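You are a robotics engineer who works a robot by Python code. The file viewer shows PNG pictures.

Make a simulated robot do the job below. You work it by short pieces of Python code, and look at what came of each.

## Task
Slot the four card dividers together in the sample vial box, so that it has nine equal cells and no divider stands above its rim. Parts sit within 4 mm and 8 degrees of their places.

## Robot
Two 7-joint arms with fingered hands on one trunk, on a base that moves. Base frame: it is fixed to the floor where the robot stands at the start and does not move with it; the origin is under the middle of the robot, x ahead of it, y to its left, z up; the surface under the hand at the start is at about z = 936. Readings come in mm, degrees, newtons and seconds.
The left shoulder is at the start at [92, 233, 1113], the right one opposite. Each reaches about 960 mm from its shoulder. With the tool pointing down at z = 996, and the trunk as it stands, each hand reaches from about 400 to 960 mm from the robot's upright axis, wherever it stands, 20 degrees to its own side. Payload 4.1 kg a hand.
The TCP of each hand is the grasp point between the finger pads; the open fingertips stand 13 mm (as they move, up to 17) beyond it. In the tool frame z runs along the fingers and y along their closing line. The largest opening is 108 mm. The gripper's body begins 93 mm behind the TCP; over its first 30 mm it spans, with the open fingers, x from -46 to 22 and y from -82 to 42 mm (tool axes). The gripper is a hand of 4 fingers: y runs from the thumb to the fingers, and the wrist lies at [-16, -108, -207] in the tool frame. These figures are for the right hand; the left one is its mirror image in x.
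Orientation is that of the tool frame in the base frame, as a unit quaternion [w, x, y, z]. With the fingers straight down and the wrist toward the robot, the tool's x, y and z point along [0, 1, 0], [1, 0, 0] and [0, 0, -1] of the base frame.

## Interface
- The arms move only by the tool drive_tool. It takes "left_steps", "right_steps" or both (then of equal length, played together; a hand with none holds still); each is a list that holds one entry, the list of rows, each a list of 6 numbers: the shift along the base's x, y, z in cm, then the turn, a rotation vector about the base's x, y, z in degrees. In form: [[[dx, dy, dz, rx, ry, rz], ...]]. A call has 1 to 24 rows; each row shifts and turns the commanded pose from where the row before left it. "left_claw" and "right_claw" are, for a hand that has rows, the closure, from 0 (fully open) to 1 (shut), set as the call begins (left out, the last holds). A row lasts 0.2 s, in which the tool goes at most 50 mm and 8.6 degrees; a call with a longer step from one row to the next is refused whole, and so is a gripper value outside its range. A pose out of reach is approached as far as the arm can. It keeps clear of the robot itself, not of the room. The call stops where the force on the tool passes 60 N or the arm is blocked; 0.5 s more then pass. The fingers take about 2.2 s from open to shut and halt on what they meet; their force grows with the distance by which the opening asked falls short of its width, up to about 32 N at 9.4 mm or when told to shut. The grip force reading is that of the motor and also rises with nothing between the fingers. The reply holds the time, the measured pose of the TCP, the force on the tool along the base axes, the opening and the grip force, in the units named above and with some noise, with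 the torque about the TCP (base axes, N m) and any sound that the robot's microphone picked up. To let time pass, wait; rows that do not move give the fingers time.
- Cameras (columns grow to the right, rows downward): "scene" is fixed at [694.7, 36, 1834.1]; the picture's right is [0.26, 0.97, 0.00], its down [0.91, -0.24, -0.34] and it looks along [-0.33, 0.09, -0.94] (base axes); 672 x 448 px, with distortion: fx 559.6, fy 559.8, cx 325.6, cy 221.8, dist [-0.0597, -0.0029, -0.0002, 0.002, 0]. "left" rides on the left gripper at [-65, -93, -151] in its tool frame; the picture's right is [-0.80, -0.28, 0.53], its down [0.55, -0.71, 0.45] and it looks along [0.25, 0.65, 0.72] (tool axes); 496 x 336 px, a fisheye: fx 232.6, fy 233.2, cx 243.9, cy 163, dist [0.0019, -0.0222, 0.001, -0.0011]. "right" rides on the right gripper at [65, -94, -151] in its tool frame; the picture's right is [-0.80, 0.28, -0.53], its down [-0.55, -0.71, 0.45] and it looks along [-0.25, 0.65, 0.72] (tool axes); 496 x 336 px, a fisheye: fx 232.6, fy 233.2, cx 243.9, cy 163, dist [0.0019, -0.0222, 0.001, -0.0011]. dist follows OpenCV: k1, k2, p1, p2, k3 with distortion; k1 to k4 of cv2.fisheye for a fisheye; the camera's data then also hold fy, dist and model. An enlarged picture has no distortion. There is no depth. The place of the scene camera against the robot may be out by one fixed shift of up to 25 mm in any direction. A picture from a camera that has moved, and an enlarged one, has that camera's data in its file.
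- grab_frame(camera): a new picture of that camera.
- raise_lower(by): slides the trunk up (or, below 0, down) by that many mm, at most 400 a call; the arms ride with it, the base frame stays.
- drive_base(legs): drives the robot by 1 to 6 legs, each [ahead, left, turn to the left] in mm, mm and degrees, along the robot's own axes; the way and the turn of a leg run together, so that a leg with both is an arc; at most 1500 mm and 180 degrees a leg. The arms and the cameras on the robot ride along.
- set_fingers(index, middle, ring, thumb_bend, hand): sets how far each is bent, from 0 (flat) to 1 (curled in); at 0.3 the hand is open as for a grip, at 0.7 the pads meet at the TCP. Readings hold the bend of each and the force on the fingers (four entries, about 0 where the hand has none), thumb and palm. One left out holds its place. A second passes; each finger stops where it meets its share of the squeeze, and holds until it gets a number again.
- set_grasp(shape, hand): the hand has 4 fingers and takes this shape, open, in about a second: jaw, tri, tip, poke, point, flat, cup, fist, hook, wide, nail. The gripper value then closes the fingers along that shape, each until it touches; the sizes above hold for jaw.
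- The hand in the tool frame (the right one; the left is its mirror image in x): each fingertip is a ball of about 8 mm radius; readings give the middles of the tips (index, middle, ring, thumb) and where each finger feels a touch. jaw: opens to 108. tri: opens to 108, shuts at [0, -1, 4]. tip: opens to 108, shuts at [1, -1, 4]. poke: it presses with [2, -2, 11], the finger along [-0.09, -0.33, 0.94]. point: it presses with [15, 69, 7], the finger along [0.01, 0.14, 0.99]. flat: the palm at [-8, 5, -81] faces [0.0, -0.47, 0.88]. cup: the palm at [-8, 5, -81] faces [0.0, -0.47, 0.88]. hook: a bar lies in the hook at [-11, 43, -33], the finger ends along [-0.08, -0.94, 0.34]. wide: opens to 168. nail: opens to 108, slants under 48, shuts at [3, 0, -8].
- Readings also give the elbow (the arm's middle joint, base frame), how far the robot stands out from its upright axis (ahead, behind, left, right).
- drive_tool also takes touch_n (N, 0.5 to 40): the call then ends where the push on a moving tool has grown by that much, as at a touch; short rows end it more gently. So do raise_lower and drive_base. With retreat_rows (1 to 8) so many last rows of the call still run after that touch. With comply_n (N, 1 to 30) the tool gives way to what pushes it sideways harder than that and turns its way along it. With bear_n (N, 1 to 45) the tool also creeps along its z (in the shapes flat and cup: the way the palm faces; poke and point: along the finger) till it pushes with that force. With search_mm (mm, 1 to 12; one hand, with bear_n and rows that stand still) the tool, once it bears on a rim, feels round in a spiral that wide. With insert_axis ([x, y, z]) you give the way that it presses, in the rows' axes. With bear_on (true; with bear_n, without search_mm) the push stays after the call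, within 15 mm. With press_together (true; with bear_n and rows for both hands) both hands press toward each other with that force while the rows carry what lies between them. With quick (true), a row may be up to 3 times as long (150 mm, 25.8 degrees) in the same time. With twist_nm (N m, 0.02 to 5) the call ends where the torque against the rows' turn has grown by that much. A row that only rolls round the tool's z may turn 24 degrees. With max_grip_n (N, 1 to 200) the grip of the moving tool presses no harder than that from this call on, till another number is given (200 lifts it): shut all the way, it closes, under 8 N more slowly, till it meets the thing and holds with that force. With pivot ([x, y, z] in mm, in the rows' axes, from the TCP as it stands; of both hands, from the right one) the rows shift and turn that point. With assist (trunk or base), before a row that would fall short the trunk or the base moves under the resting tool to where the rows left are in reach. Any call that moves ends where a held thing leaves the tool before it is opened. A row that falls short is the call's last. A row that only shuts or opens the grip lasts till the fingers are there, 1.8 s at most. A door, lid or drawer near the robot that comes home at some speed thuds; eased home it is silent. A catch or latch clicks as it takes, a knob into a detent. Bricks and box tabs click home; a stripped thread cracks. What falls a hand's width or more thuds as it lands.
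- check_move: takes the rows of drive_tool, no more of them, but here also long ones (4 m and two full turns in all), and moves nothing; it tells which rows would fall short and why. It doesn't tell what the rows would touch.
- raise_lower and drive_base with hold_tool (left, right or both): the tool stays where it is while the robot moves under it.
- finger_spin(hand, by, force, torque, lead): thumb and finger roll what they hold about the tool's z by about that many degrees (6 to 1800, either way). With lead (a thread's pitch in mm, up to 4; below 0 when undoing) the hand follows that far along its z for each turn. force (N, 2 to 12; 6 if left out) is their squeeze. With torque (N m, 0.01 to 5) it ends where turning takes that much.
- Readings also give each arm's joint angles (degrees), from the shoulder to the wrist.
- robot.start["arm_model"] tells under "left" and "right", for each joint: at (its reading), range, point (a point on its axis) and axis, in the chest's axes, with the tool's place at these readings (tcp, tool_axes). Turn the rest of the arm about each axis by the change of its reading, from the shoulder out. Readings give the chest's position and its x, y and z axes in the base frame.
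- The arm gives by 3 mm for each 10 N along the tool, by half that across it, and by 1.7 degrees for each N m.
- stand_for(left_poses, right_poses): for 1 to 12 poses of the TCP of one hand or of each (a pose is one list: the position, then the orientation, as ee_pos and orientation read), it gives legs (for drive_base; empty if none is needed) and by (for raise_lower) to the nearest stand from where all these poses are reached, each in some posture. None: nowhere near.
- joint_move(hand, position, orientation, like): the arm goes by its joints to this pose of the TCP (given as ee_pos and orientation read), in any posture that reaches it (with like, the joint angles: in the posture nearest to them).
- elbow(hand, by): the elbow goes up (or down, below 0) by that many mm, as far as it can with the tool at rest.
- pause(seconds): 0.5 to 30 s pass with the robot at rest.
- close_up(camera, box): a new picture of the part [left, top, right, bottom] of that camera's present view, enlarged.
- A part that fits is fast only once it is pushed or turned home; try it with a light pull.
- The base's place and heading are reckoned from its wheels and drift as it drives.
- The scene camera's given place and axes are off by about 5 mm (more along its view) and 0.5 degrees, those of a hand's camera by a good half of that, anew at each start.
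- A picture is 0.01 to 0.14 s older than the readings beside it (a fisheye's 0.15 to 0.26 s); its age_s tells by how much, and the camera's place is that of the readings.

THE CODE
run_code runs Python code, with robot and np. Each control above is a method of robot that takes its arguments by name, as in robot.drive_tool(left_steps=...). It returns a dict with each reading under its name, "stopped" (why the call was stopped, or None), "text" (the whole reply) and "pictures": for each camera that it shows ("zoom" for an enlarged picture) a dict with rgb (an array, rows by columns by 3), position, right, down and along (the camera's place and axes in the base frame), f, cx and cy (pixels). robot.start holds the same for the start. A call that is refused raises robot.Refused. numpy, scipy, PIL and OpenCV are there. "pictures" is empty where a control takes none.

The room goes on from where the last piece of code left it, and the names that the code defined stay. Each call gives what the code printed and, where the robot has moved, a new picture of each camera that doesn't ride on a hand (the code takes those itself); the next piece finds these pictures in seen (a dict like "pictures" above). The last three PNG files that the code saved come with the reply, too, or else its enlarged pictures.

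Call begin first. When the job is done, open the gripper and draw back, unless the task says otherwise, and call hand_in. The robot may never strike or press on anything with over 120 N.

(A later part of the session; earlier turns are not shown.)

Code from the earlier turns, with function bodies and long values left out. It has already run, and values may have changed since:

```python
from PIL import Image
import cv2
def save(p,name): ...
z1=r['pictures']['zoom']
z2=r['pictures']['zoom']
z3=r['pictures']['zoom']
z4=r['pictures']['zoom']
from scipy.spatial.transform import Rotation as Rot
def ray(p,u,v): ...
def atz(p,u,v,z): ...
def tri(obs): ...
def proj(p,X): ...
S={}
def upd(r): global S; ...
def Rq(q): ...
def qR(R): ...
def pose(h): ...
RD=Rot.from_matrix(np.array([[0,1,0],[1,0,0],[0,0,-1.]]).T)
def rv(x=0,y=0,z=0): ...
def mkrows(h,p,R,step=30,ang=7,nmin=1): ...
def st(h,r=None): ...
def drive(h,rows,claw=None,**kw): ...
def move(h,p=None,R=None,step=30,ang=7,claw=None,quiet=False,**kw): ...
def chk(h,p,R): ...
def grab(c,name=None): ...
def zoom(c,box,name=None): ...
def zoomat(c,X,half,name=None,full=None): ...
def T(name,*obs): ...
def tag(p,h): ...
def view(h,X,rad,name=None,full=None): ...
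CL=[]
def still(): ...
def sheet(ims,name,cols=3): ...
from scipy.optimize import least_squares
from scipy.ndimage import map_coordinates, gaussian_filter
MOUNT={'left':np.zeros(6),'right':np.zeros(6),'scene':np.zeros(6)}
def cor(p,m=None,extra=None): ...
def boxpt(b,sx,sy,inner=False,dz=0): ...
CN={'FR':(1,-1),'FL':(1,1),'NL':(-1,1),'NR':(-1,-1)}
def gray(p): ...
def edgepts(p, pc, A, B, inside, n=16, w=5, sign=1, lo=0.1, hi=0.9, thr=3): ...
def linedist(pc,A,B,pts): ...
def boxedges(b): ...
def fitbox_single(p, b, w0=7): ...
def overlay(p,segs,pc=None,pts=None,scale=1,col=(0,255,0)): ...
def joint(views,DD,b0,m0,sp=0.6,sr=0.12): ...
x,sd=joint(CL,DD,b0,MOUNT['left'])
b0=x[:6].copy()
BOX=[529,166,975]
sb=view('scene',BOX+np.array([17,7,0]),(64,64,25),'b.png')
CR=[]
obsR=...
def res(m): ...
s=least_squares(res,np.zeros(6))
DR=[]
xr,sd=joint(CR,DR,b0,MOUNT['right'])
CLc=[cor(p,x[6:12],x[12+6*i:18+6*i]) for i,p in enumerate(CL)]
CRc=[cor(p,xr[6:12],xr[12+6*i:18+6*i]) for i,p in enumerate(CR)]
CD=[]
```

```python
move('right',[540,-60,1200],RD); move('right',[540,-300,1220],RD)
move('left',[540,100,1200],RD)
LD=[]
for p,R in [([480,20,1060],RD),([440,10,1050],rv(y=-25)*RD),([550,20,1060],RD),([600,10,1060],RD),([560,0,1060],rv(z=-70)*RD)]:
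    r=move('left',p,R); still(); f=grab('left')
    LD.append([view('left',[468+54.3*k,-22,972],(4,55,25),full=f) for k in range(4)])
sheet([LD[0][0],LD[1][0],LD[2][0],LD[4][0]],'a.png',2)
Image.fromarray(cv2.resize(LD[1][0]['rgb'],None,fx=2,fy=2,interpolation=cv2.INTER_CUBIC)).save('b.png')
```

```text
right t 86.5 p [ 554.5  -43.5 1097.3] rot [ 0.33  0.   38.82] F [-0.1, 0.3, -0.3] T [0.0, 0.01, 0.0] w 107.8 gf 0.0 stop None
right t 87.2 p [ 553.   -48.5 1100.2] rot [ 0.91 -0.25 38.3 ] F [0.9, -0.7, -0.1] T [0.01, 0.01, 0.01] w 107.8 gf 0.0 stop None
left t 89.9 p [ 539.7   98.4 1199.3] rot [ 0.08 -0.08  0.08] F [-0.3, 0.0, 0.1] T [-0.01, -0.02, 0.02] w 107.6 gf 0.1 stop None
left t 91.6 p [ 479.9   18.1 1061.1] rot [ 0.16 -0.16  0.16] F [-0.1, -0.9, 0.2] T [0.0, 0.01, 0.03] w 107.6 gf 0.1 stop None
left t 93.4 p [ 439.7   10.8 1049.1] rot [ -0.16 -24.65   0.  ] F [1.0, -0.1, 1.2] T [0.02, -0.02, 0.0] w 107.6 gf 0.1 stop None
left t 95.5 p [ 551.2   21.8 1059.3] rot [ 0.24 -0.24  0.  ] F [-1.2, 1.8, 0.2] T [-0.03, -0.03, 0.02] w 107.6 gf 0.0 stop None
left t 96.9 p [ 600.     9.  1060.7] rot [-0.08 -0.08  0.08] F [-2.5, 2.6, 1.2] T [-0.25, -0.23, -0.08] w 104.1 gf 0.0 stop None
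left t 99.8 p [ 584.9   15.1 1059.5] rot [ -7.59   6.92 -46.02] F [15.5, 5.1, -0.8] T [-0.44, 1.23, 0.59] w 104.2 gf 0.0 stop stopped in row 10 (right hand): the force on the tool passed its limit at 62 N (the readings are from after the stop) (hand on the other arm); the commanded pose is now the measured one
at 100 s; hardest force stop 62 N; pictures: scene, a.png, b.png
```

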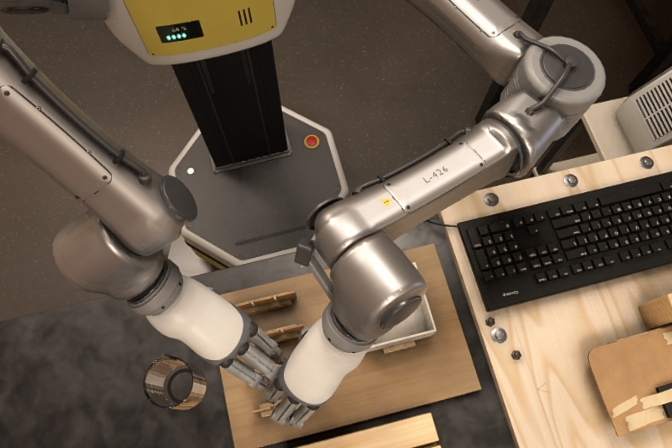

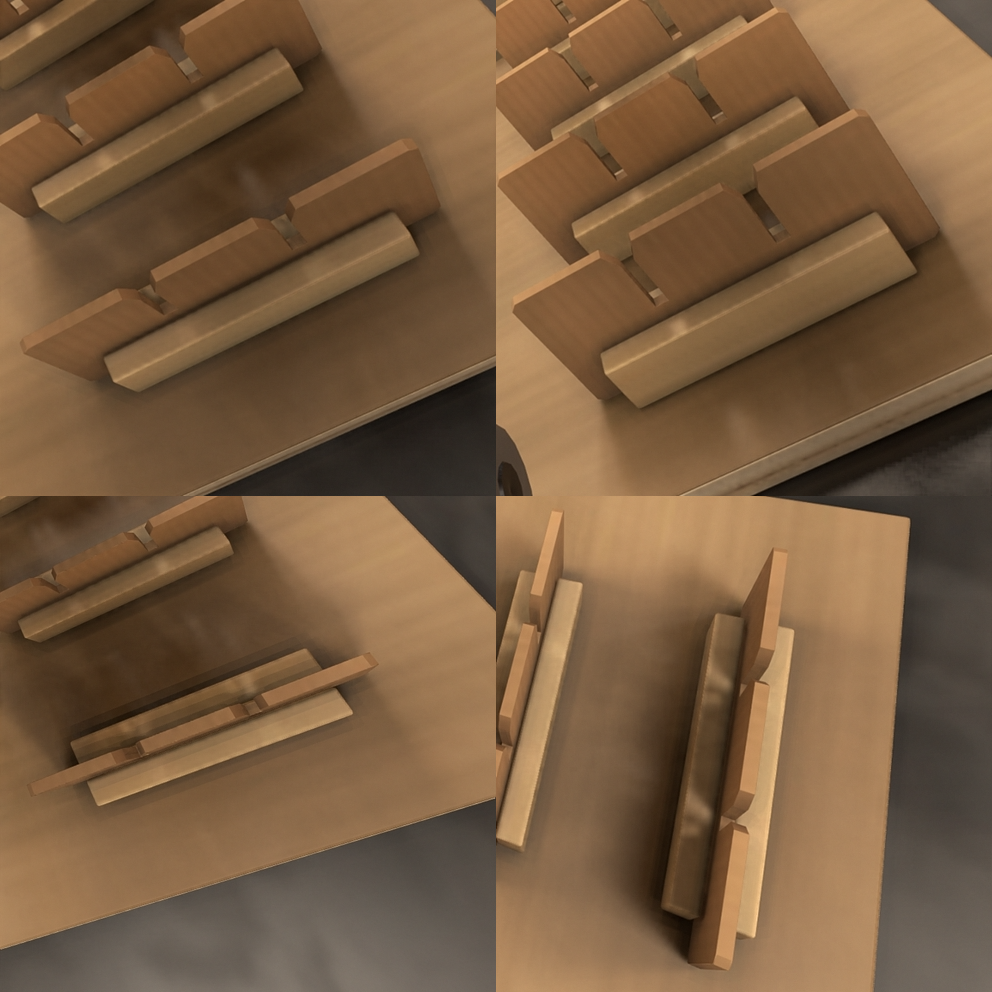

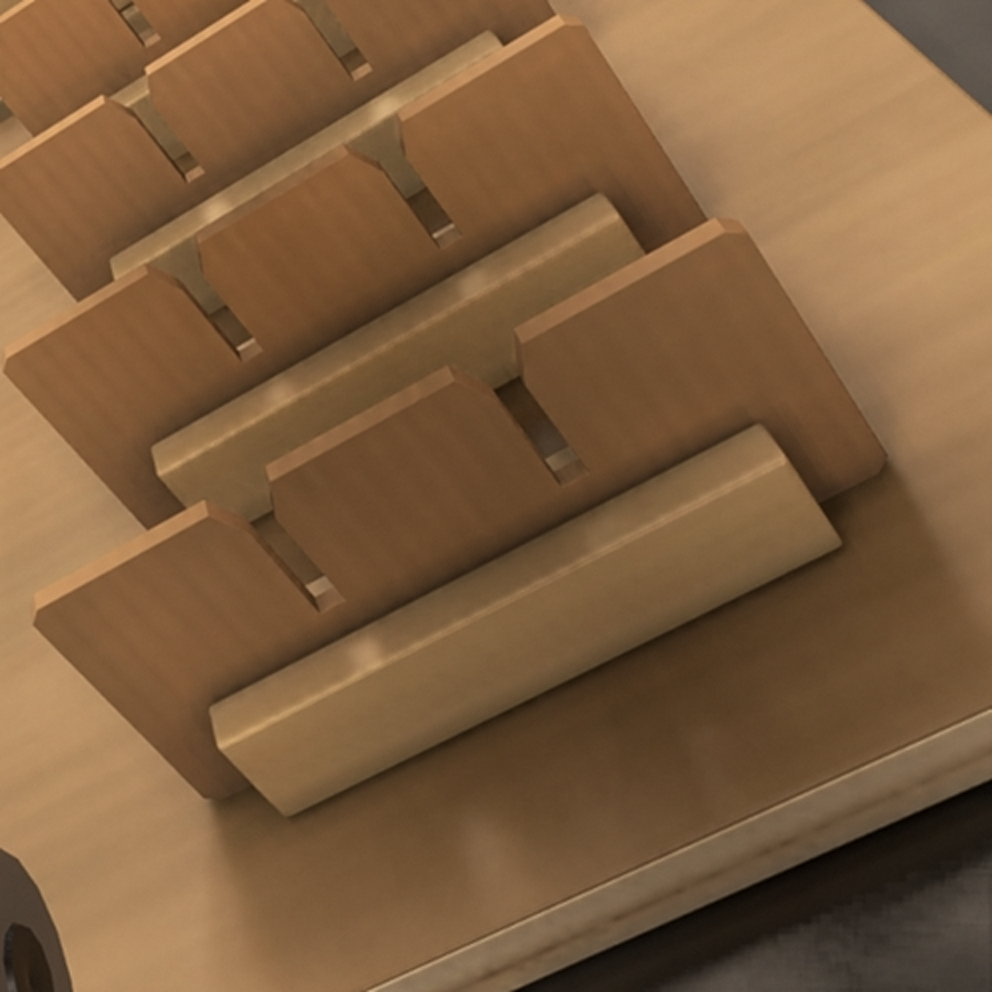

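```python
print(S['text'])
zoom('scene',[150,280,370,440],'a.png'); grab('left','b.png'); grab('right','c.png')
for h in('left','right'):
    p,R=pose(h); print(h,p+R.apply(np.array(S[h+'_fingertips'])))
```

```text
clock: 100.3
left_ee_pos: [584.4, 14.0, 1058.5]
left_orientation: [0.0, 0.926, 0.369, -0.079]
left_wrist_force: [14.7, 2.7, -5.2]
left_mean force: [15.31, 4.0, -2.44]
left_wrist_torque: [-0.22, 1.09, 0.42]
left_grip_width: 103.8
left_gripper_force: 0.0
left_shape: jaw
left_bend: [0.34, 0.3, 0.3, 0.31]
left_finger forces: [0.1, 0.1, 0.0, 0.0, 0.0, 0.1]
left_fingertips: [[-8.6, 56.3, 5.5], [9.3, 61.4, 4.5], [28.1, 61.8, -0.3], [6.5, -60.5, 2.6]]
left_touch: [[-14.6, 32.8, -65.0], -, -, -]
left_joint angles: [78.5, 45.5, -64.6, 102.8, 80.6, -61.5, 30.4]
left_elbow: [357.3, 400.9, 1228.1]
right_ee_pos: [536.1, -52.3, 1097.0]
right_orientation: [0.022, 0.422, 0.905, 0.037]
right_wrist_force: [-13.8, -2.4, 4.6]
right_mean force: [-15.42, -3.79, 2.62]
right_wrist_torque: [0.39, -0.82, 0.35]
right_grip_width: 103.7
right_gripper_force: 0.1
right_shape: jaw
right_bend: [0.32, 0.28, 0.31, 0.31]
right_finger forces: [0.0, 0.0, 0.1, 0.0, 0.0, 0.1]
right_fingertips: [[8.8, 59.0, 3.1], [-10.4, 66.4, 3.4], [-27.4, 60.6, 0.0], [-7.0, -59.1, 3.0]]
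right_touch: [-, [-14.5, 78.8, -25.8], -, -]
right_joint angles: [142.8, 33.6, -143.6, 110.3, -165.1, 1.6, -40.9]
right_elbow: [248.4, -231.7, 1555.2]
trunk travel left (down, up): [-729.0, 211.0]
robot x, y, heading: [-82.4, -2.0, 0.2]
stands out: [750.0, 289.0, 468.0, 301.0]
chest position: [-75.8, 1.0, 1221.6]
chest axes: [[1.0, -0.0008, -0.0047], [0.0008, 1.0, -0.0003], [0.0047, 0.0003, 1.0]]
stops so far: 1, the hardest at 62 N
left [[ 615.92  -33.16 1051.04]
 [ 632.36  -24.58 1049.12]
 [ 646.78  -11.75 1051.08]
 [ 547.32   62.31 1058.51]]
right [[ 575.68   -7.6  1098.89]
 [ 593.69  -17.56 1099.39]
 [ 599.94  -34.47 1102.42]
 [ 495.72  -95.38 1089.01]]
at 100 s; pictures: a.png, b.png, c.png
```

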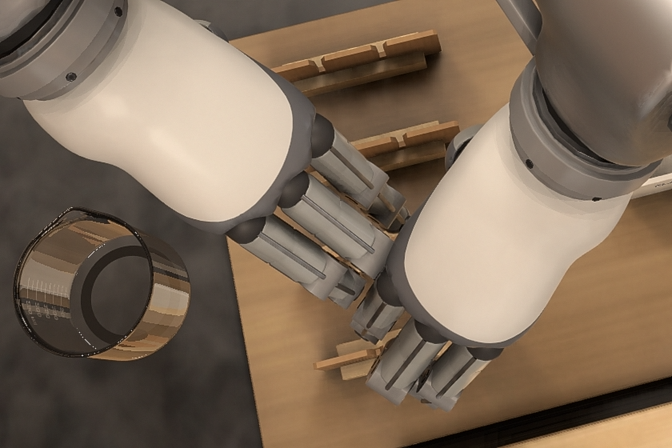

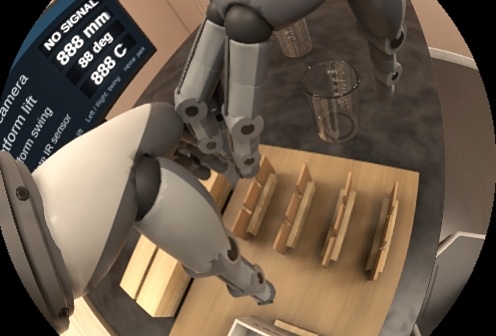

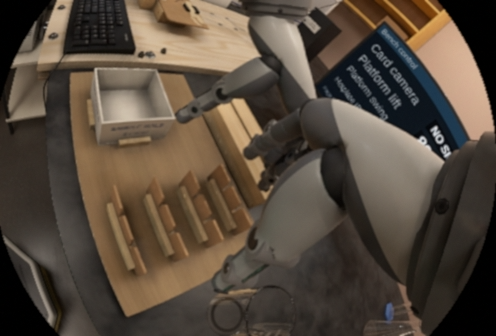

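```python
class Halt(Exception): pass
def move(h,p=None,R=None,step=30,ang=7,claw=None,quiet=False,okstop=False,**kw):
    rows=mkrows(h,p,R,step,ang)
    for i in range(0,len(rows),24):
        r=drive(h,rows[i:i+24],claw,**kw)
        if r['stopped']: break
    if not quiet: st(h)
    if r['stopped']:
        if okstop: return r
        raise Halt(r['stopped'])
    if 'out of reach' in r['text'] or 'short by' in r['text']:
        raise Halt([l for l in r['text'].split('\n') if 'reach' in l or 'short by' in l])
    return r
p,R=pose('left')
move('left',p+[14,10,0],None,step=5,touch_n=8); st('right')
move('left',p+[25,70,0],None,step=10,touch_n=8); st('right')
print(S['text'])
```

```text
left t 101.6 p [ 596.6   22.5 1061. ] rot [ -5.26   4.93 -47.77] F [0.7, -0.3, 0.2] T [-0.01, 0.01, 0.0] w 105.7 gf 0.0 stop None
right t 101.6 p [ 538.9  -54.  1095. ] rot [ 1.07 -3.39 39.16] F [-0.1, 0.1, -0.1] T [0.0, -0.02, -0.06] w 102.1 gf 0.0 stop None
left t 104.6 p [ 609.2   84.5 1058.4] rot [ -5.26   4.93 -47.77] F [-0.4, 0.1, 0.3] T [0.01, 0.0, 0.01] w 105.7 gf 0.1 stop None
right t 104.6 p [ 538.8  -53.8 1095.1] rot [ 1.07 -3.39 39.16] F [-0.1, -0.2, 0.2] T [0.0, 0.04, -0.01] w 102.0 gf 0.1 stop None
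clock: 104.6
left_ee_pos: [609.2, 84.5, 1058.4]
left_orientation: [0.002, 0.931, 0.359, -0.061]
left_wrist_force: [-0.4, 0.1, 0.3]
left_wrist_torque: [0.01, 0.0, 0.01]
left_grip_width: 105.7
left_gripper_force: 0.1
left_shape: jaw
left_bend: [0.31, 0.3, 0.3, 0.31]
left_finger forces: [0.0, 0.1, 0.0, 0.0, 0.0, 0.0]
left_fingertips: [[-9.1, 59.2, 4.4], [9.3, 61.4, 4.5], [28.1, 61.8, -0.3], [6.5, -60.5, 2.6]]
left_joint angles: [75.7, 51.4, -62.2, 101.0, 84.6, -60.8, 19.5]
left_elbow: [334.5, 437.0, 1229.6]
right_ee_pos: [538.8, -53.8, 1095.1]
right_orientation: [0.014, 0.429, 0.903, 0.027]
right_wrist_force: [-0.1, -0.2, 0.2]
right_wrist_torque: [0.0, 0.04, -0.01]
right_grip_width: 102.0
right_gripper_force: 0.1
right_shape: jaw
right_bend: [0.32, 0.32, 0.31, 0.31]
right_finger forces: [0.0, 0.0, 0.0, 0.0, 0.0, 0.0]
right_fingertips: [[8.8, 59.0, 3.1], [-9.8, 60.2, 4.2], [-27.4, 60.6, 0.0], [-7.0, -59.1, 3.0]]
right_joint angles: [143.0, 32.2, -144.6, 109.0, -164.6, -0.2, -39.7]
right_elbow: [249.4, -220.7, 1555.9]
left joints allow a turn about the tool's z of: [90.0, -170.0]
trunk travel left (down, up): [-729.0, 211.0]
robot x, y, heading: [-82.4, -2.0, 0.2]
stands out: [772.0, 289.0, 511.0, 297.0]
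chest position: [-75.8, 0.7, 1222.5]
chest axes: [[1.0, -0.0008, -0.0046], [0.0008, 1.0, -0.0007], [0.0046, 0.0007, 1.0]]
stops so far: 1, the hardest at 62 N
at 105 s; pictures: scene
```

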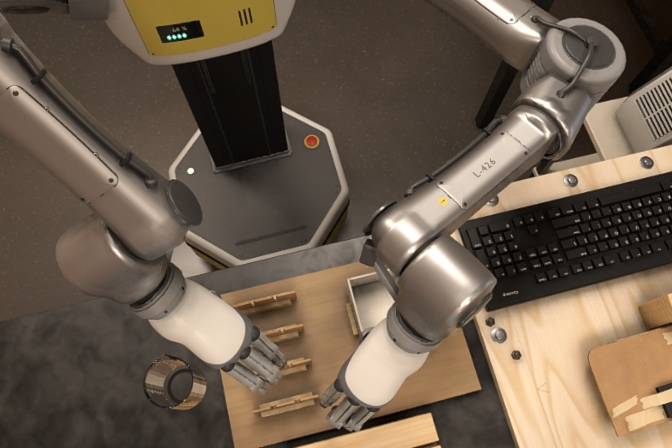

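```python
move('left',[580,300,1180],rv(z=-30)*RD)
upd(robot.raise_lower(by=120)); st('left'); st('right')
r=upd(robot.joint_move(hand='right',position=[520,-260,1320],orientation=qR(RD),like=[99,70,-50,99,-90,95,-130])); print(r['text'])
```

```text
left t 106.9 p [ 578.2  299.3 1180.7] rot [ -0.33  -0.16 -29.84] F [1.0, -0.4, 0.0] T [0.04, -0.01, -0.01] w 105.7 gf 0.0 stop None
left t 108.9 p [ 580.2  300.4 1297.6] rot [ -0.16  -0.16 -29.84] F [-0.1, -0.2, 0.8] T [0.03, 0.05, 0.03] w 105.7 gf 0.0 stop None
right t 108.9 p [ 539.7  -51.8 1214.7] rot [ 1.07 -3.39 39.16] F [0.3, -0.1, -0.2] T [-0.02, 0.0, -0.01] w 102.0 gf 0.1 stop None
clock: 112.5
left_ee_pos: [579.7, 299.9, 1300.5]
left_orientation: [0.002, 0.865, 0.501, 0.0]
left_wrist_force: [0.2, 0.0, -0.5]
left_wrist_torque: [0.03, 0.02, 0.0]
left_grip_width: 105.7
left_gripper_force: 0.1
left_shape: jaw
left_bend: [0.31, 0.3, 0.3, 0.31]
left_finger forces: [0.0, 0.0, 0.1, 0.1, 0.0, 0.1]
left_fingertips: [[-9.1, 59.2, 4.4], [9.3, 61.4, 4.5], [28.1, 61.8, -0.3], [6.5, -60.5, 2.6]]
left_joint angles: [77.2, 79.1, -54.7, 110.1, 90.9, -66.7, 22.1]
left_elbow: [213.4, 553.1, 1422.0]
right_ee_pos: [520.2, -260.8, 1319.4]
right_orientation: [0.001, 0.707, 0.708, 0.0]
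right_wrist_force: [-0.3, 0.2, 0.0]
right_wrist_torque: [0.02, 0.02, -0.04]
right_grip_width: 102.0
right_gripper_force: 0.0
right_shape: jaw
right_bend: [0.32, 0.32, 0.32, 0.31]
right_finger forces: [0.0, 0.0, 0.1, 0.1, 0.0, 0.1]
right_fingertips: [[8.8, 59.0, 3.1], [-10.0, 59.3, 4.3], [-27.4, 60.6, 0.0], [-7.0, -59.1, 3.0]]
right_joint angles: [83.6, 77.3, -52.5, 104.6, -99.8, 83.8, -133.0]
right_elbow: [221.1, -541.6, 1442.1]
trunk travel left (down, up): [-841.0, 99.0]
robot x, y, heading: [-82.4, -2.0, 0.2]
stands out: [743.0, 289.0, 625.0, 613.0]
chest position: [-73.7, 0.8, 1333.0]
chest axes: [[1.0, -0.0008, -0.0041], [0.0008, 1.0, -0.0002], [0.0041, 0.0002, 1.0]]
stops so far: 1, the hardest at 62 N
at 113 s; pictures: scene
```

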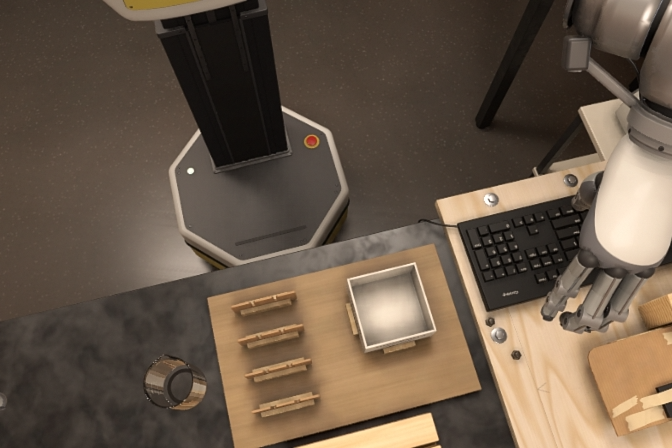

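```python
upd(robot.raise_lower(by=-120)); st('left'); st('right')
a=cor(LD[1][0]); b=cor(LD[0][0]); c=cor(LD[2][0])
h=lambda u,v:((u+.5)/2-.5,(v+.5)/2-.5)
T('m1r',(a,*h(271,480)),(b,153,279),(c,143,251))
T('m2r',(a,*h(520,343)),(b,293,206),(c,263,209))
T('R cam m1r',(cor(CD[0][0]),215,171),(cor(CD[2][0]),258,132),(cor(CD[1][0]),219,179))
T('R cam m2r',(cor(CD[0][0]),352,250),(cor(CD[2][0]),378,201),(cor(CD[1][0]),346,240))
def onplane(p,u,v,P0,n):
    o,d=ray(p,u,v); return o+d*((np.array(P0)-o)@n)/(d@n)
nn=rv(z=-0.9).apply([1,0,0])
P0=T('m1r',(a,*h(271,480)),(b,153,279),(c,143,251))
for uv in [(35,622),(37,608),(208,514),(250,533),(322,612),(345,600),(275,520),(271,480),(455,378),(495,391),(562,485),(589,470),(523,377),(520,343),(727,231),(746,233),(887,458),(878,472),(205,797),(220,799)]:
    print(uv,onplane(a,*h(*uv),P0,nn))
```

```text
left t 114.6 p [ 580.2  298.5 1181.2] rot [ -0.16  -0.16 -29.84] F [-0.1, 0.2, -0.4] T [-0.01, -0.01, 0.01] w 105.7 gf 0.2 stop None
right t 114.6 p [ 519.1 -259.5 1200.7] rot [ 0.08 -0.08  0.08] F [0.3, 0.1, 0.7] T [0.0, 0.01, -0.02] w 102.0 gf 0.1 stop None
m1r [470.55  -4.44 992.5 ] [0.3 0.8 0.7]
m2r [469.39 -39.57 993.22] [0.4 0.3 0.3]
R cam m1r [469.03  -4.49 994.12] [0.9 0.8 1.5]
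R cam m2r [468.84 -40.14 993.91] [0.8 0.8 1.3]
m1r [470.55  -4.44 992.5 ] [0.3 0.8 0.7]
(35, 622) [471.14  33.19 990.98]
(37, 608) [471.11  31.54 992.91]
(208, 514) [470.69   4.84 992.92]
(250, 533) [470.65   2.25 986.8 ]
(322, 612) [470.65   1.95 968.9 ]
(345, 600) [470.59  -1.57 968.9 ]
(275, 520) [470.59  -1.47 986.72]
(271, 480) [470.55  -4.54 992.83]
(455, 378) [470.13 -31.02 992.95]
(495, 391) [470.08 -33.99 988.1 ]
(562, 485) [470.09 -33.66 969.17]
(589, 470) [470.03 -37.54 969.3 ]
(523, 377) [470.02 -37.77 987.93]
(520, 343) [469.99 -39.91 992.85]
(727, 231) [469.56 -67.03 992.63]
(746, 233) [469.54 -68.71 990.98]
(887, 458) [469.54 -68.72 947.62]
(878, 472) [469.57 -66.9  946.1 ]
(205, 797) [471.14  33.47 947.92]
(220, 799) [471.12  32.01 946.24]
at 115 s; pictures: scene
```

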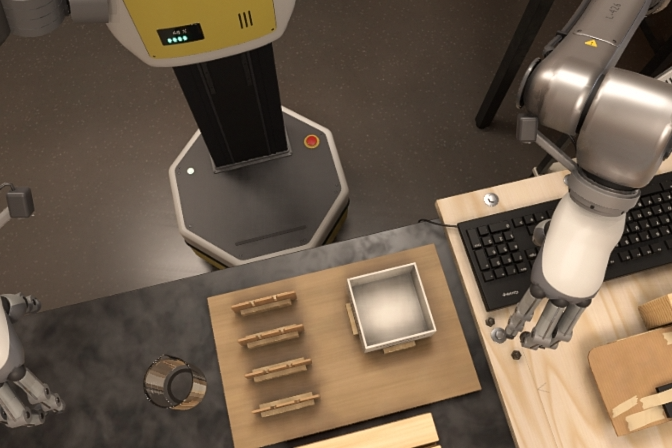

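```python
chk('right',[620,-140,1250],rv(x=80)*RD)
move('right',[620,-140,1250],rv(x=80)*RD); print(S['right_joint angles'],S['right_elbow'])
move('left',[540,130,1270],RD); print(S['left_joint angles'])
ims=[]
for shp in ('tip','tri','jaw'):
    upd(robot.set_grasp(shape=shp,hand='left'))
    for c in (0.75,0.9,0.97):
        drive('left',[[0]*6]*3,c); still()
        print(shp,c,S['left_grip_width'],S['left_fingertips'],S['left_bend'],S['left_gripper_force'])
    ims.append(view('right',pose('left')[0]+[0,0,35],(70,10,55)))
    ims.append(view('left',pose('left')[0]+[0,0,5],(30,30,25)))
sheet(ims[0::2]+ims[1::2],'a.png')
```

```text
every row is in reach
right fingertips at the last pose, as now bent (base frame): [[680.0, -135.0, 1257.0], [680.0, -138.0, 1239.0], [681.0, -145.0, 1222.0], [562.0, -139.0, 1242.0]]
right t 117.5 p [ 622.  -141.1 1247.9] rot [79.67  0.35  0.  ] F [0.5, -0.2, 0.1] T [0.03, 0.01, -0.02] w 102.0 gf 0.0 stop None
[50.8, 57.6, -29.3, 88.0, -65.7, 35.7, -135.5] [256.9, -513.0, 1131.7]
left t 119.3 p [ 538.5  124.7 1271.7] rot [ 0.    0.   -0.24] F [0.2, 0.4, 0.9] T [0.0, 0.03, 0.0] w 105.7 gf 0.1 stop None
[98.4, 60.3, -60.1, 117.0, 79.5, -94.0, 77.3]
tip 0.75 27.0 [[0.5, 19.4, 4.4], [10.0, -4.3, -51.0], [27.0, -7.3, -60.6], [1.3, -22.2, 3.7]] [0.6, 0.93, 0.95, 0.6] 0.1
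tip 0.9 7.9 [[-0.9, 14.0, 4.8], [10.0, -4.3, -51.0], [26.9, -6.6, -60.2], [0.1, -14.4, 2.8]] [0.65, 0.93, 0.95, 0.67] 0.1
tip 0.97 3.1 [[-0.5, 8.5, 5.2], [9.2, -2.9, -52.2], [27.0, -8.2, -60.4], [-0.9, -10.0, 3.3]] [0.68, 0.93, 0.95, 0.69] 0.1
tri 0.75 25.3 [[-9.2, 20.4, 4.0], [9.6, 20.1, 4.2], [27.0, -8.2, -60.4], [0.9, -22.1, 2.9]] [0.6, 0.6, 0.95, 0.61] 0.1
tri 0.9 11.5 [[-9.0, 13.0, 4.1], [9.7, 13.6, 3.8], [27.0, -8.2, -60.4], [-0.1, -13.0, 3.8]] [0.66, 0.66, 0.95, 0.66] 0.1
tri 0.97 3.4 [[-10.1, 8.9, 5.4], [9.9, 9.7, 4.7], [26.9, -8.5, -59.7], [-0.2, -11.0, 3.0]] [0.68, 0.68, 0.95, 0.68] 0.0
jaw 0.75 27.1 [[-8.7, 21.0, 4.1], [10.0, 21.0, 5.1], [26.4, 22.1, -0.1], [0.7, -21.5, 2.6]] [0.6, 0.6, 0.6, 0.59] 0.2
jaw 0.9 8.6 [[-9.0, 13.6, 4.5], [9.6, 14.5, 4.9], [27.1, 14.2, 0.2], [-0.4, -13.6, 3.9]] [0.65, 0.65, 0.66, 0.67] 0.0
jaw 0.97 2.0 [[-8.1, 8.4, 4.4], [10.6, 9.9, 3.6], [27.9, 10.0, 0.2], [-0.7, -9.5, 3.5]] [0.69, 0.69, 0.69, 0.7] 0.1
at 142 s; pictures: scene, a.png
```

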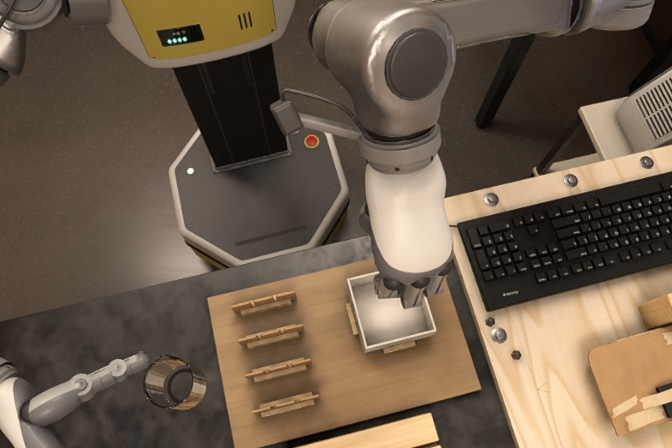

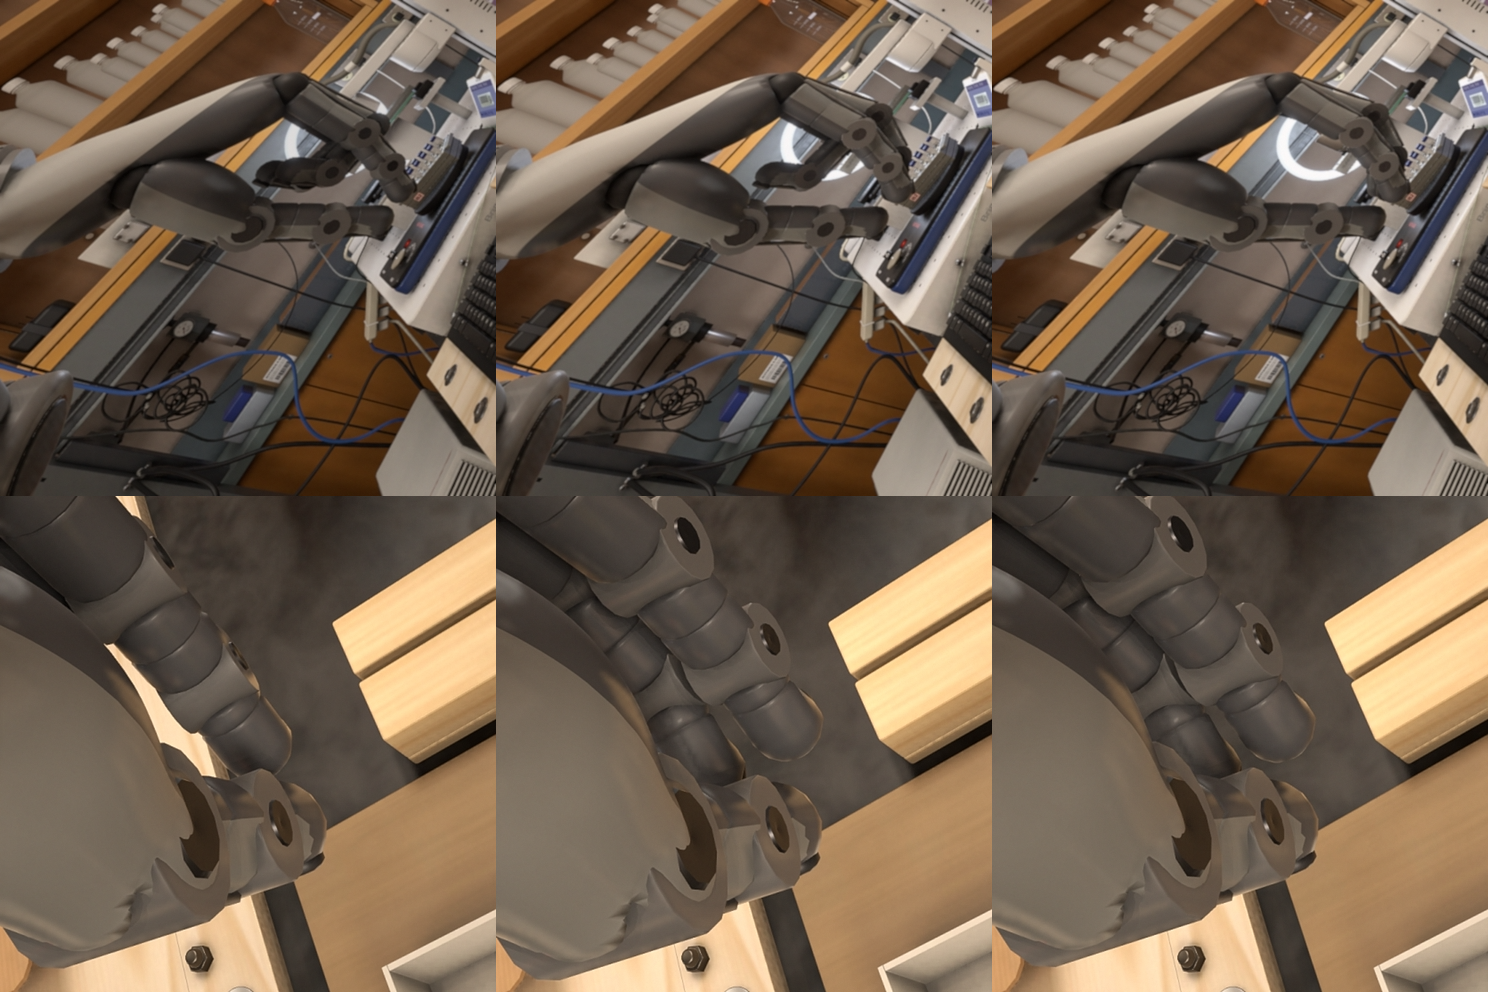

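```python
def rect(p,O,U,V,ur,vr,sc=5,grid=10,pc=None,segs=None):
    pc=pc or cor(p); O,U,V=[np.array(a,float) for a in(O,U,V)]
    us=np.arange(ur[0],ur[1],1/sc); vs=np.arange(vr[1],vr[0],-1/sc)
    X=O+us[None,:,None]*U+vs[:,None,None]*V
    uv=proj(pc,X.reshape(-1,3)).reshape(len(vs),len(us),2).astype(np.float32)
    im=cv2.remap(p['rgb'],uv[...,0],uv[...,1],cv2.INTER_CUBIC)
    if grid:
        ov=im.copy()
        for u in np.arange(np.ceil(ur[0]/grid)*grid,ur[1],grid):
            x=int(round((u-ur[0])*sc)); cv2.line(ov,(x,0),(x,im.shape[0]),(0,255,255),1); cv2.putText(im,'%d'%u,(x+2,12),0,0.4,(255,255,0),1);cv2.putText(ov,'%d'%u,(x+2,12),0,0.4,(255,255,0),1)
        for v in np.arange(np.ceil(vr[0]/grid)*grid,vr[1],grid):
            y=int(round((vr[1]-v)*sc)); cv2.line(ov,(0,y),(im.shape[1],y),(0,255,255),1); cv2.putText(im,'%d'%v,(2,y-2),0,0.4,(255,255,0),1);cv2.putText(ov,'%d'%v,(2,y-2),0,0.4,(255,255,0),1)
        im=cv2.addWeighted(im,0.7,ov,0.3,0)
    return im
upd(robot.set_grasp(shape='tri',hand='left')); drive('left',[[0]*6]*3,0.97); still()
p,R=pose('left')
v=view('right',p+[0,0,15],(40,5,30))
sheet([rect(v,p+[0,-9,0],[1,0,0],[0,0,1],(-60,60),(-25,70),7)],'a.png')
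print(S['left_fingertips'])
```

```text
[[-9.1, 8.7, 3.7], [8.7, 8.8, 3.9], [26.7, -8.2, -60.1], [-1.0, -10.5, 2.2]]
at 147 s; pictures: scene, a.png
```

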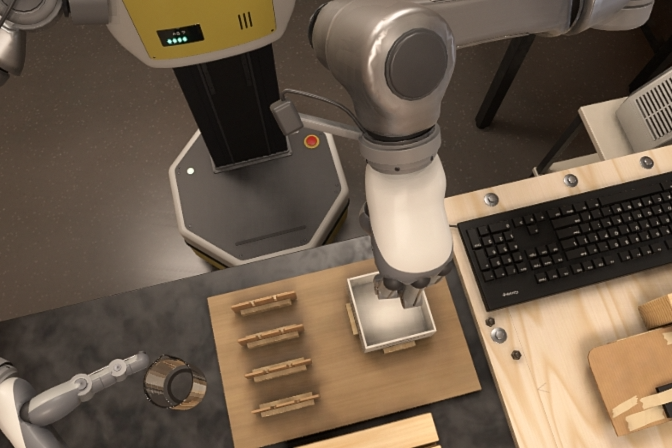

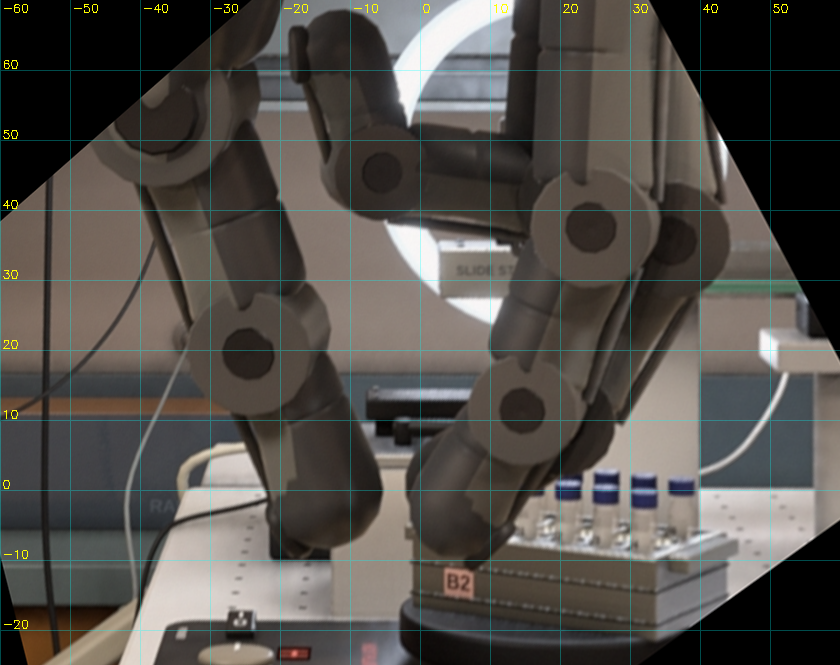

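```python
G=dict(L=101.0,H=46.2,t=3.0,d=17.7,w=3.7,D=23.6,m=9.2,md=5.3,c=1.7)
def outline(g):
    L,H,d,w,D,m,md,c=[g[k] for k in('L','H','d','w','D','m','md','c')]
    P=[(-L/2+c,0),(L/2-c,0),(L/2,c),(L/2,H-c),(L/2-c,H)]
    for s0 in(d,-d): P+=[(s0+m/2,H),(s0+w/2,H-md),(s0+w/2,H-D),(s0-w/2,H-D),(s0-w/2,H-md),(s0-m/2,H)]
    P+=[(-L/2+c,H),(-L/2,H-c),(-L/2,c)]
    return np.array(P)-[0,H/2]
# card frame: x normal, y length, z toward slotted edge; origin at centre
def cardedge(C,R,g,k,side,P=None):
    P=outline(g) if P is None else P
    a,b=P[k],P[(k+1)%len(P)]
    return C+R.apply([[side*g['t']/2,a[0],a[1]],[side*g['t']/2,b[0],b[1]]])
def cardvis(C,R,g,cam):
    P=outline(g); cl=R.inv().apply(np.array(cam)-C); ns=1 if cl[0]>0 else -1; out=[]
    for k in range(len(P)):
        a,b=P[k],P[(k+1)%len(P)]; e=b-a; n=np.array([e[1],-e[0]])/np.linalg.norm(e)
        vis=(cl[1:]-(a+b)/2)@n>0
        if abs(cl[0])>g['t']/2 or vis: out.append((k,ns,'crease' if vis else 'sil'))
        if vis: out.append((k,-ns,'sil'))
    return out
def cardsegs(C,R,g,cam): return [cardedge(C,R,g,k,s) for k,s,_ in cardvis(C,R,g,cam)]
def lab(p):
    if 'lab' not in p:
        l=cv2.cvtColor(p['rgb'].astype(np.float32)/255,cv2.COLOR_RGB2Lab); l[...,1:]*=2.5
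        p['lab']=cv2.GaussianBlur(l,(0,0),0.8)
    return p['lab']
def edgecol(p,pc,A,B,w=4,sp=2.5,thr=1.0,keep=None):
    im=lab(p); H,W=im.shape[:2]; Ln=np.linalg.norm(B-A); n=max(1,int((Ln-2)/sp))
    ts=(np.arange(n)+.5)/n; ts=(1+ts*(Ln-2))/Ln; X=A+np.outer(ts,B-A); uv=proj(pc,X)
    ab=proj(pc,np.array([A,B])); d=ab[1]-ab[0]
    if np.linalg.norm(d)<6: return np.zeros((0,2))
    d/=np.linalg.norm(d); nr=np.array([-d[1],d[0]]); ss=np.arange(-w-1,w+1.01,0.25); out=[]
    for q,Xi in zip(uv,X):
        if not(5<q[0]<W-5 and 5<q[1]<H-5): continue
        if keep is not None and not keep(Xi,q): continue
        kk=np.arange(-2,3)[:,None]
        mx=(q[0]+ss*nr[0]+kk*d[0]).astype(np.float32); my=(q[1]+ss*nr[1]+kk*d[1]).astype(np.float32)
        pr=cv2.remap(im,mx,my,cv2.INTER_LINEAR,borderMode=cv2.BORDER_REPLICATE).mean(0)
        if max(pr[0,1],pr[-1,1],pr[len(pr)//2,1])<22: continue
        gr=np.linalg.norm(np.gradient(gaussian_filter(pr,(2,0)),0.25,axis=0),axis=1)
        gw=gr*np.exp(-0.5*(ss/(1.2*w))**2); i=np.argmax(gw)
        if 3<i<len(ss)-4 and gr[i]>thr:
            j=slice(i-3,i+4); ww=gr[j]-gr[j].min()+1e-9
            out.append(q+(ss[j]@ww/ww.sum())*nr)
    return np.array(out).reshape(-1,2)
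def rob(r): return np.sign(r)*np.sqrt(2*np.log1p(r*r/2))
def fitcard(views,C,R,g,free=(),ws=(6,4,2.5,2),keep=None,prior=(3,3,3,3,3,3),minlen=5):
    g=dict(g); C0=np.array(C,float); R0=R; x=np.r_[np.zeros(6),[g[k] for k in free]]
    def un(x):
        gg=dict(g); gg.update(dict(zip(free,x[6:]))); return C0+R0.apply(x[:3]),R0*Rot.from_rotvec(x[3:6],degrees=True),gg
    for w in ws:
        C,R,gg=un(x); ob=[]
        for p,pc in views:
            for k,sd,ty in cardvis(C,R,gg,pc['position']):
                A,B=cardedge(C,R,gg,k,sd)
                if np.linalg.norm(B-A)<minlen: continue
                kp=(lambda X,q,pc=pc:keep(X,q,pc)) if keep else None
                pts=edgecol(p,pc,A,B,w,keep=kp)
                if len(pts): ob.append((pc,k,sd,pts,p))
        def f(x):
            C,R,gg=un(x); P=outline(gg)
            return np.r_[np.concatenate([rob(linedist(pc,*cardedge(C,R,gg,k,sd,P),pts)/0.6) for pc,k,sd,pts,_ in ob])*0.5,x[:6]/np.array(prior)]
        s=least_squares(f,x,max_nfev=15); x=s.x
    C,R,gg=un(x); P=outline(gg)
    rr=np.concatenate([linedist(pc,*cardedge(C,R,gg,k,sd,P),pts) for pc,k,sd,pts,_ in ob])
    info=dict(n=len(rr),med=np.median(np.abs(rr)),sd=np.sqrt(np.diag(np.linalg.inv(s.jac.T@s.jac))),pts=[np.concatenate([o[3] for o in ob if o[4] is p]+[np.zeros((0,2))]) for p,_ in views])
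    return C,R,gg,info
def rail_keep(X,q,pc): return X[2]>967 or abs(X[1]+19)>46
G0=dict(G,L=102,H=46.7,d=17.9,D=23.9)
vs=[(LD[1][0],cor(LD[1][0]))]
C,R,gg,info=fitcard(vs,[471.8,-17.7,969.5],rv(z=-0.9),G0,free=('H','t','d','w','D','m','md'),keep=rail_keep,ws=(3,2,2))
print(C,R.as_rotvec(degrees=True),gg,info['n'],info['med'],info['sd'])
Image.fromarray(overlay(vs[0][0],cardsegs(C,R,gg,vs[0][1]['position']),vs[0][1],info['pts'][0],2)).save('a.png')
CARD=[]
for k in range(4):
    vs=[(p,cor(p)) for p in (LD[0][k],LD[1][k],LD[2][k])]
    C1,R1,g1,info=fitcard(vs,[471.8+54.2*k,-17.7-.85*k,969.5],rv(z=-0.9),gg,keep=rail_keep,ws=(5,3,2)); CARD.append((C1,R1))
    print(k,C1,R1.as_rotvec(degrees=True),info['n'],info['med'])
    vs=[(p,cor(p)) for p in (CD[0][k],CD[1][k],CD[2][k])]
    C1,R1,g1,info=fitcard(vs,C1,rv(z=-0.9),gg,keep=rail_keep,ws=(5,3,2))
    print('  right',C1,R1.as_rotvec(degrees=True),info['n'],info['med'])
```

```text
[470.48 -17.86 969.48] [-0.14 -0.84 -1.03] {'L': 102, 'H': np.float64(49.56328016338039), 't': np.float64(2.9320869046438576), 'd': np.float64(17.93583938484042), 'w': np.float64(3.4103498312276668), 'D': np.float64(-730404.67865693), 'm': np.float64(5.1697625023954785), 'md': np.float64(53.2578591122383), 'c': 1.7} 210 0.2017752804533838 [2.24e-01 5.30e-02 3.00e+00 1.49e-01 7.00e-01 1.81e-01 6.03e+00 1.15e-01 5.28e-02 1.18e-01 2.86e+10 2.88e-01 2.24e+01]
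0 [470.64 -17.53 971.62] [ 0.22  0.15 -0.79] 691 1.0096635008360715
  right [470.5  -18.43 972.44] [-0.06 -0.41 -0.96] 555 0.8046619240099678
1 [524.91 -18.25 969.42] [-0.08  2.01 -0.51] 486 0.9486027769058298
  right [524.51 -19.3  967.06] [-1.01  4.09 -2.05] 418 1.000313856259753
2 [577.74 -19.14 969.54] [ 0.17  1.1  -0.74] 467 0.7302297104182043
  right [575.98 -20.16 969.49] [ 0.05  4.33 -0.98] 440 1.0158084312599693
3 [631.08 -20.17 972.38] [1.6  1.2  0.79] 399 1.0940725587670084
  right [628.6  -20.99 973.07] [-0.13  0.71  2.48] 319 1.2280931716275076
at 147 s; pictures: a.png
```

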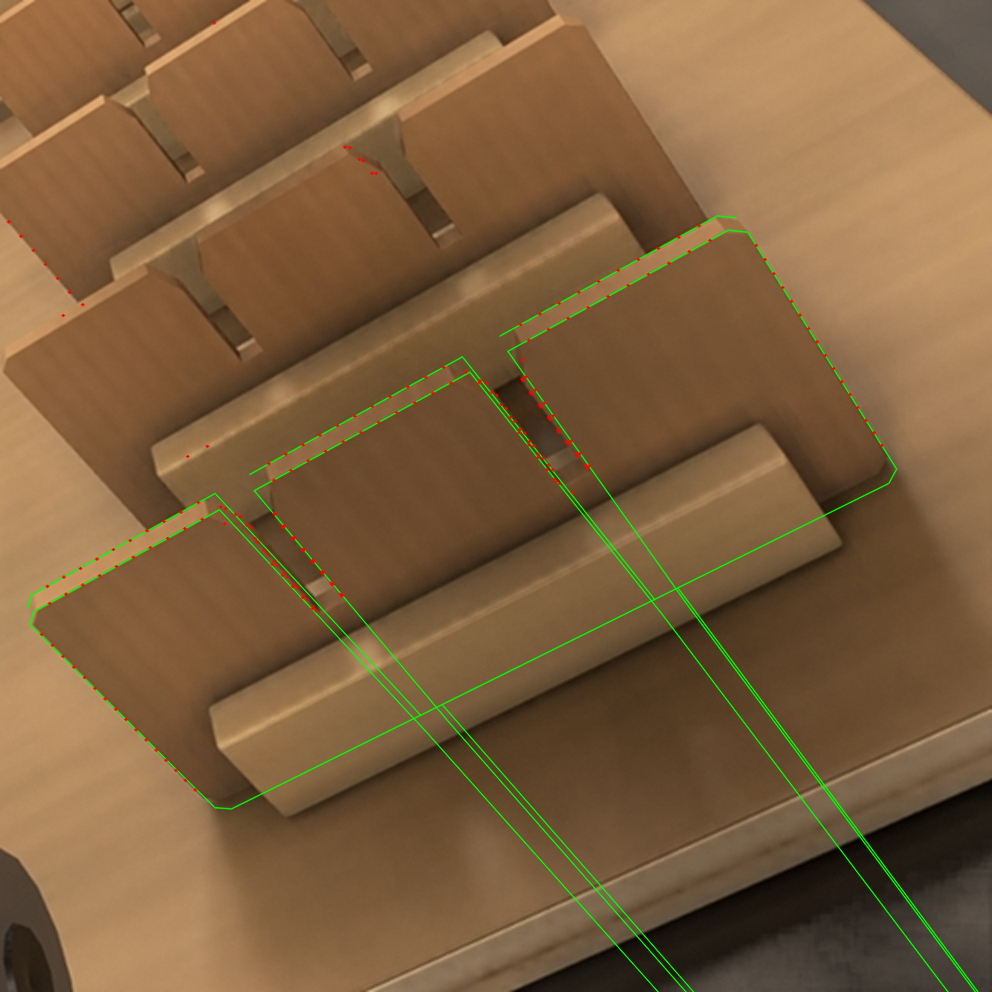

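```python
G=dict(L=101.4,H=46.3,t=3.0,d=17.82,w=3.6,D=23.7,m=9.2,md=5.3,c=1.7)
for p in (z1,z2,z3,z4): p['cam']='scene'
bx=np.array([528.5,166,998,-0.9,108.8,2.92])
def res(m):
    o=[]
    for n,u,v in [('NR',163,121),('NL',450,52),('FL',540,341),('FR',238,419)]: o+=list(proj(cor(sb,m),boxpt(bx,*CN[n]))[0]-[u,v])
    o+=list(proj(cor(z3,m),[470.9,-18,993])[0]-[298,111])
    return np.r_[o,m[:3]/20,m[3:]/0.5]
s=least_squares(res,np.zeros(6)); print(s.x,s.fun); MOUNT['scene']=s.x.copy()
D,ex,e=fitbox_single(sb,bx,3); print(ex,e)
CARD=[]
for k in range(4):
    out=[]
    for nm,vs in (('L',[(p,cor(p)) for p in (LD[0][k],LD[1][k],LD[2][k])]),('R',[(p,cor(p)) for p in (CD[0][k],CD[1][k],CD[2][k])])):
        C1,R1,g1,info=fitcard(vs,[470.8+54.*k,-17.9-.85*k,969.8],rv(z=-0.9),G,keep=rail_keep,ws=(5,3,2),prior=(3,3,3,.3,.5,1))
        print(k,nm,C1,R1.as_rotvec(degrees=True),info['n'],info['med']); out.append(C1)
    p=(z3,z3,z4,z4)[k]
    C1,R1,g1,info=fitcard([(p,cor(p))],[470.8+54.*k,-17.9-.85*k,969.8],rv(z=-0.9),G,free=('L','d'),keep=rail_keep,ws=(6,4,2,2),prior=(3,3,.1,.1,.5,1))
    print(k,'S',C1,R1.as_rotvec(degrees=True),g1['L'],g1['d'],info['n'],info['med'])
    CARD.append((out[0]+out[1])/2)
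    if k in(0,2): Image.fromarray(overlay(p,cardsegs(C1,R1,g1,p['position']),cor(p),info['pts'][0],2)).save('ab'[k//2]+'.png')
print(CARD)
```

```text
[-23.01  -3.28  -6.26  -0.28   0.16   0.4 ] [-0.85 -0.89  0.25  0.1  -0.48  1.86  1.4  -2.15 -0.26  0.77 -1.15 -0.16 -0.31 -0.56  0.32  0.79]
[ 1.61  0.53  0.95 -0.12  0.14 -0.36] 0.0691793505894173
0 L [470.98 -17.57 970.72] [ 0.21 -1.16 -0.52] 343 0.7193883024748269
0 R [470.36 -18.37 970.95] [ 0.17  0.94 -0.91] 279 0.37454465823949445
0 S [471.09 -18.72 969.8 ] [ 0.01 -0.   -0.5 ] 100.88287982105922 17.50837689571761 141 0.274309627846407
1 L [523.32 -18.89 970.75] [-0.19 -0.15 -1.13] 305 0.4118505977697625
1 R [522.4  -19.3  971.03] [ 0.2   1.08 -0.83] 279 0.2563547665611649
1 S [523.35 -19.26 969.8 ] [ 0.03  0.02 -0.54] 100.88174359115871 17.57480364871473 143 0.17507794224178913
2 L [577.5  -19.17 969.76] [ 0.17  0.8  -0.54] 246 0.5772561529709626
2 R [578.62 -19.71 968.86] [-0.02  0.67 -1.16] 205 0.6488528953974539
2 S [578.33 -18.96 969.8 ] [-0.01  0.19 -0.57] 99.35967648404053 17.245660280692952 106 0.3157605867511316
3 L [630.16 -20.23 971.46] [ 0.18  0.52 -0.75] 241 0.7224014979330616
3 R [629.83 -20.82 971.23] [ 0.17  0.17 -0.72] 182 0.5716288773735451
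Traceback (most recent call last):
  File "code28", line 19, in <module>
    C1,R1,g1,info=fitcard([(p,cor(p))],[470.8+54.*k,-17.9-.85*k,969.8],rv(z=-0.9),G,free=('L','d'),keep=rail_keep,ws=(6,4,2,2),prior=(3,3,.1,.1,.5,1))
                  ~~~~~~~^^^^^^^^^^^^^^^^^^^^^^^^^^^^^^^^^^^^^^^^^^^^^^^^^^^^^^^^^^^^^^^^^^^^^^^^^^^^^^^^^^^^^^^^^^^^^^^^^^^^^^^^^^^^^^^^^^^^^^^^^^^^^
  File "code27", line 67, in fitcard
    info=dict(n=len(rr),med=np.median(np.abs(rr)),sd=np.sqrt(np.diag(np.linalg.inv(s.jac.T@s.jac))),pts=[np.concatenate([o[3] for o in ob if o[4] is p]+[np.zeros((0,2))]) for p,_ in views])
                                                                     ~~~~~~~~~~~~~^^^^^^^^^^^^^^^
numpy.linalg.LinAlgError: Singular matrix
at 147 s; pictures: a.png, b.png
```

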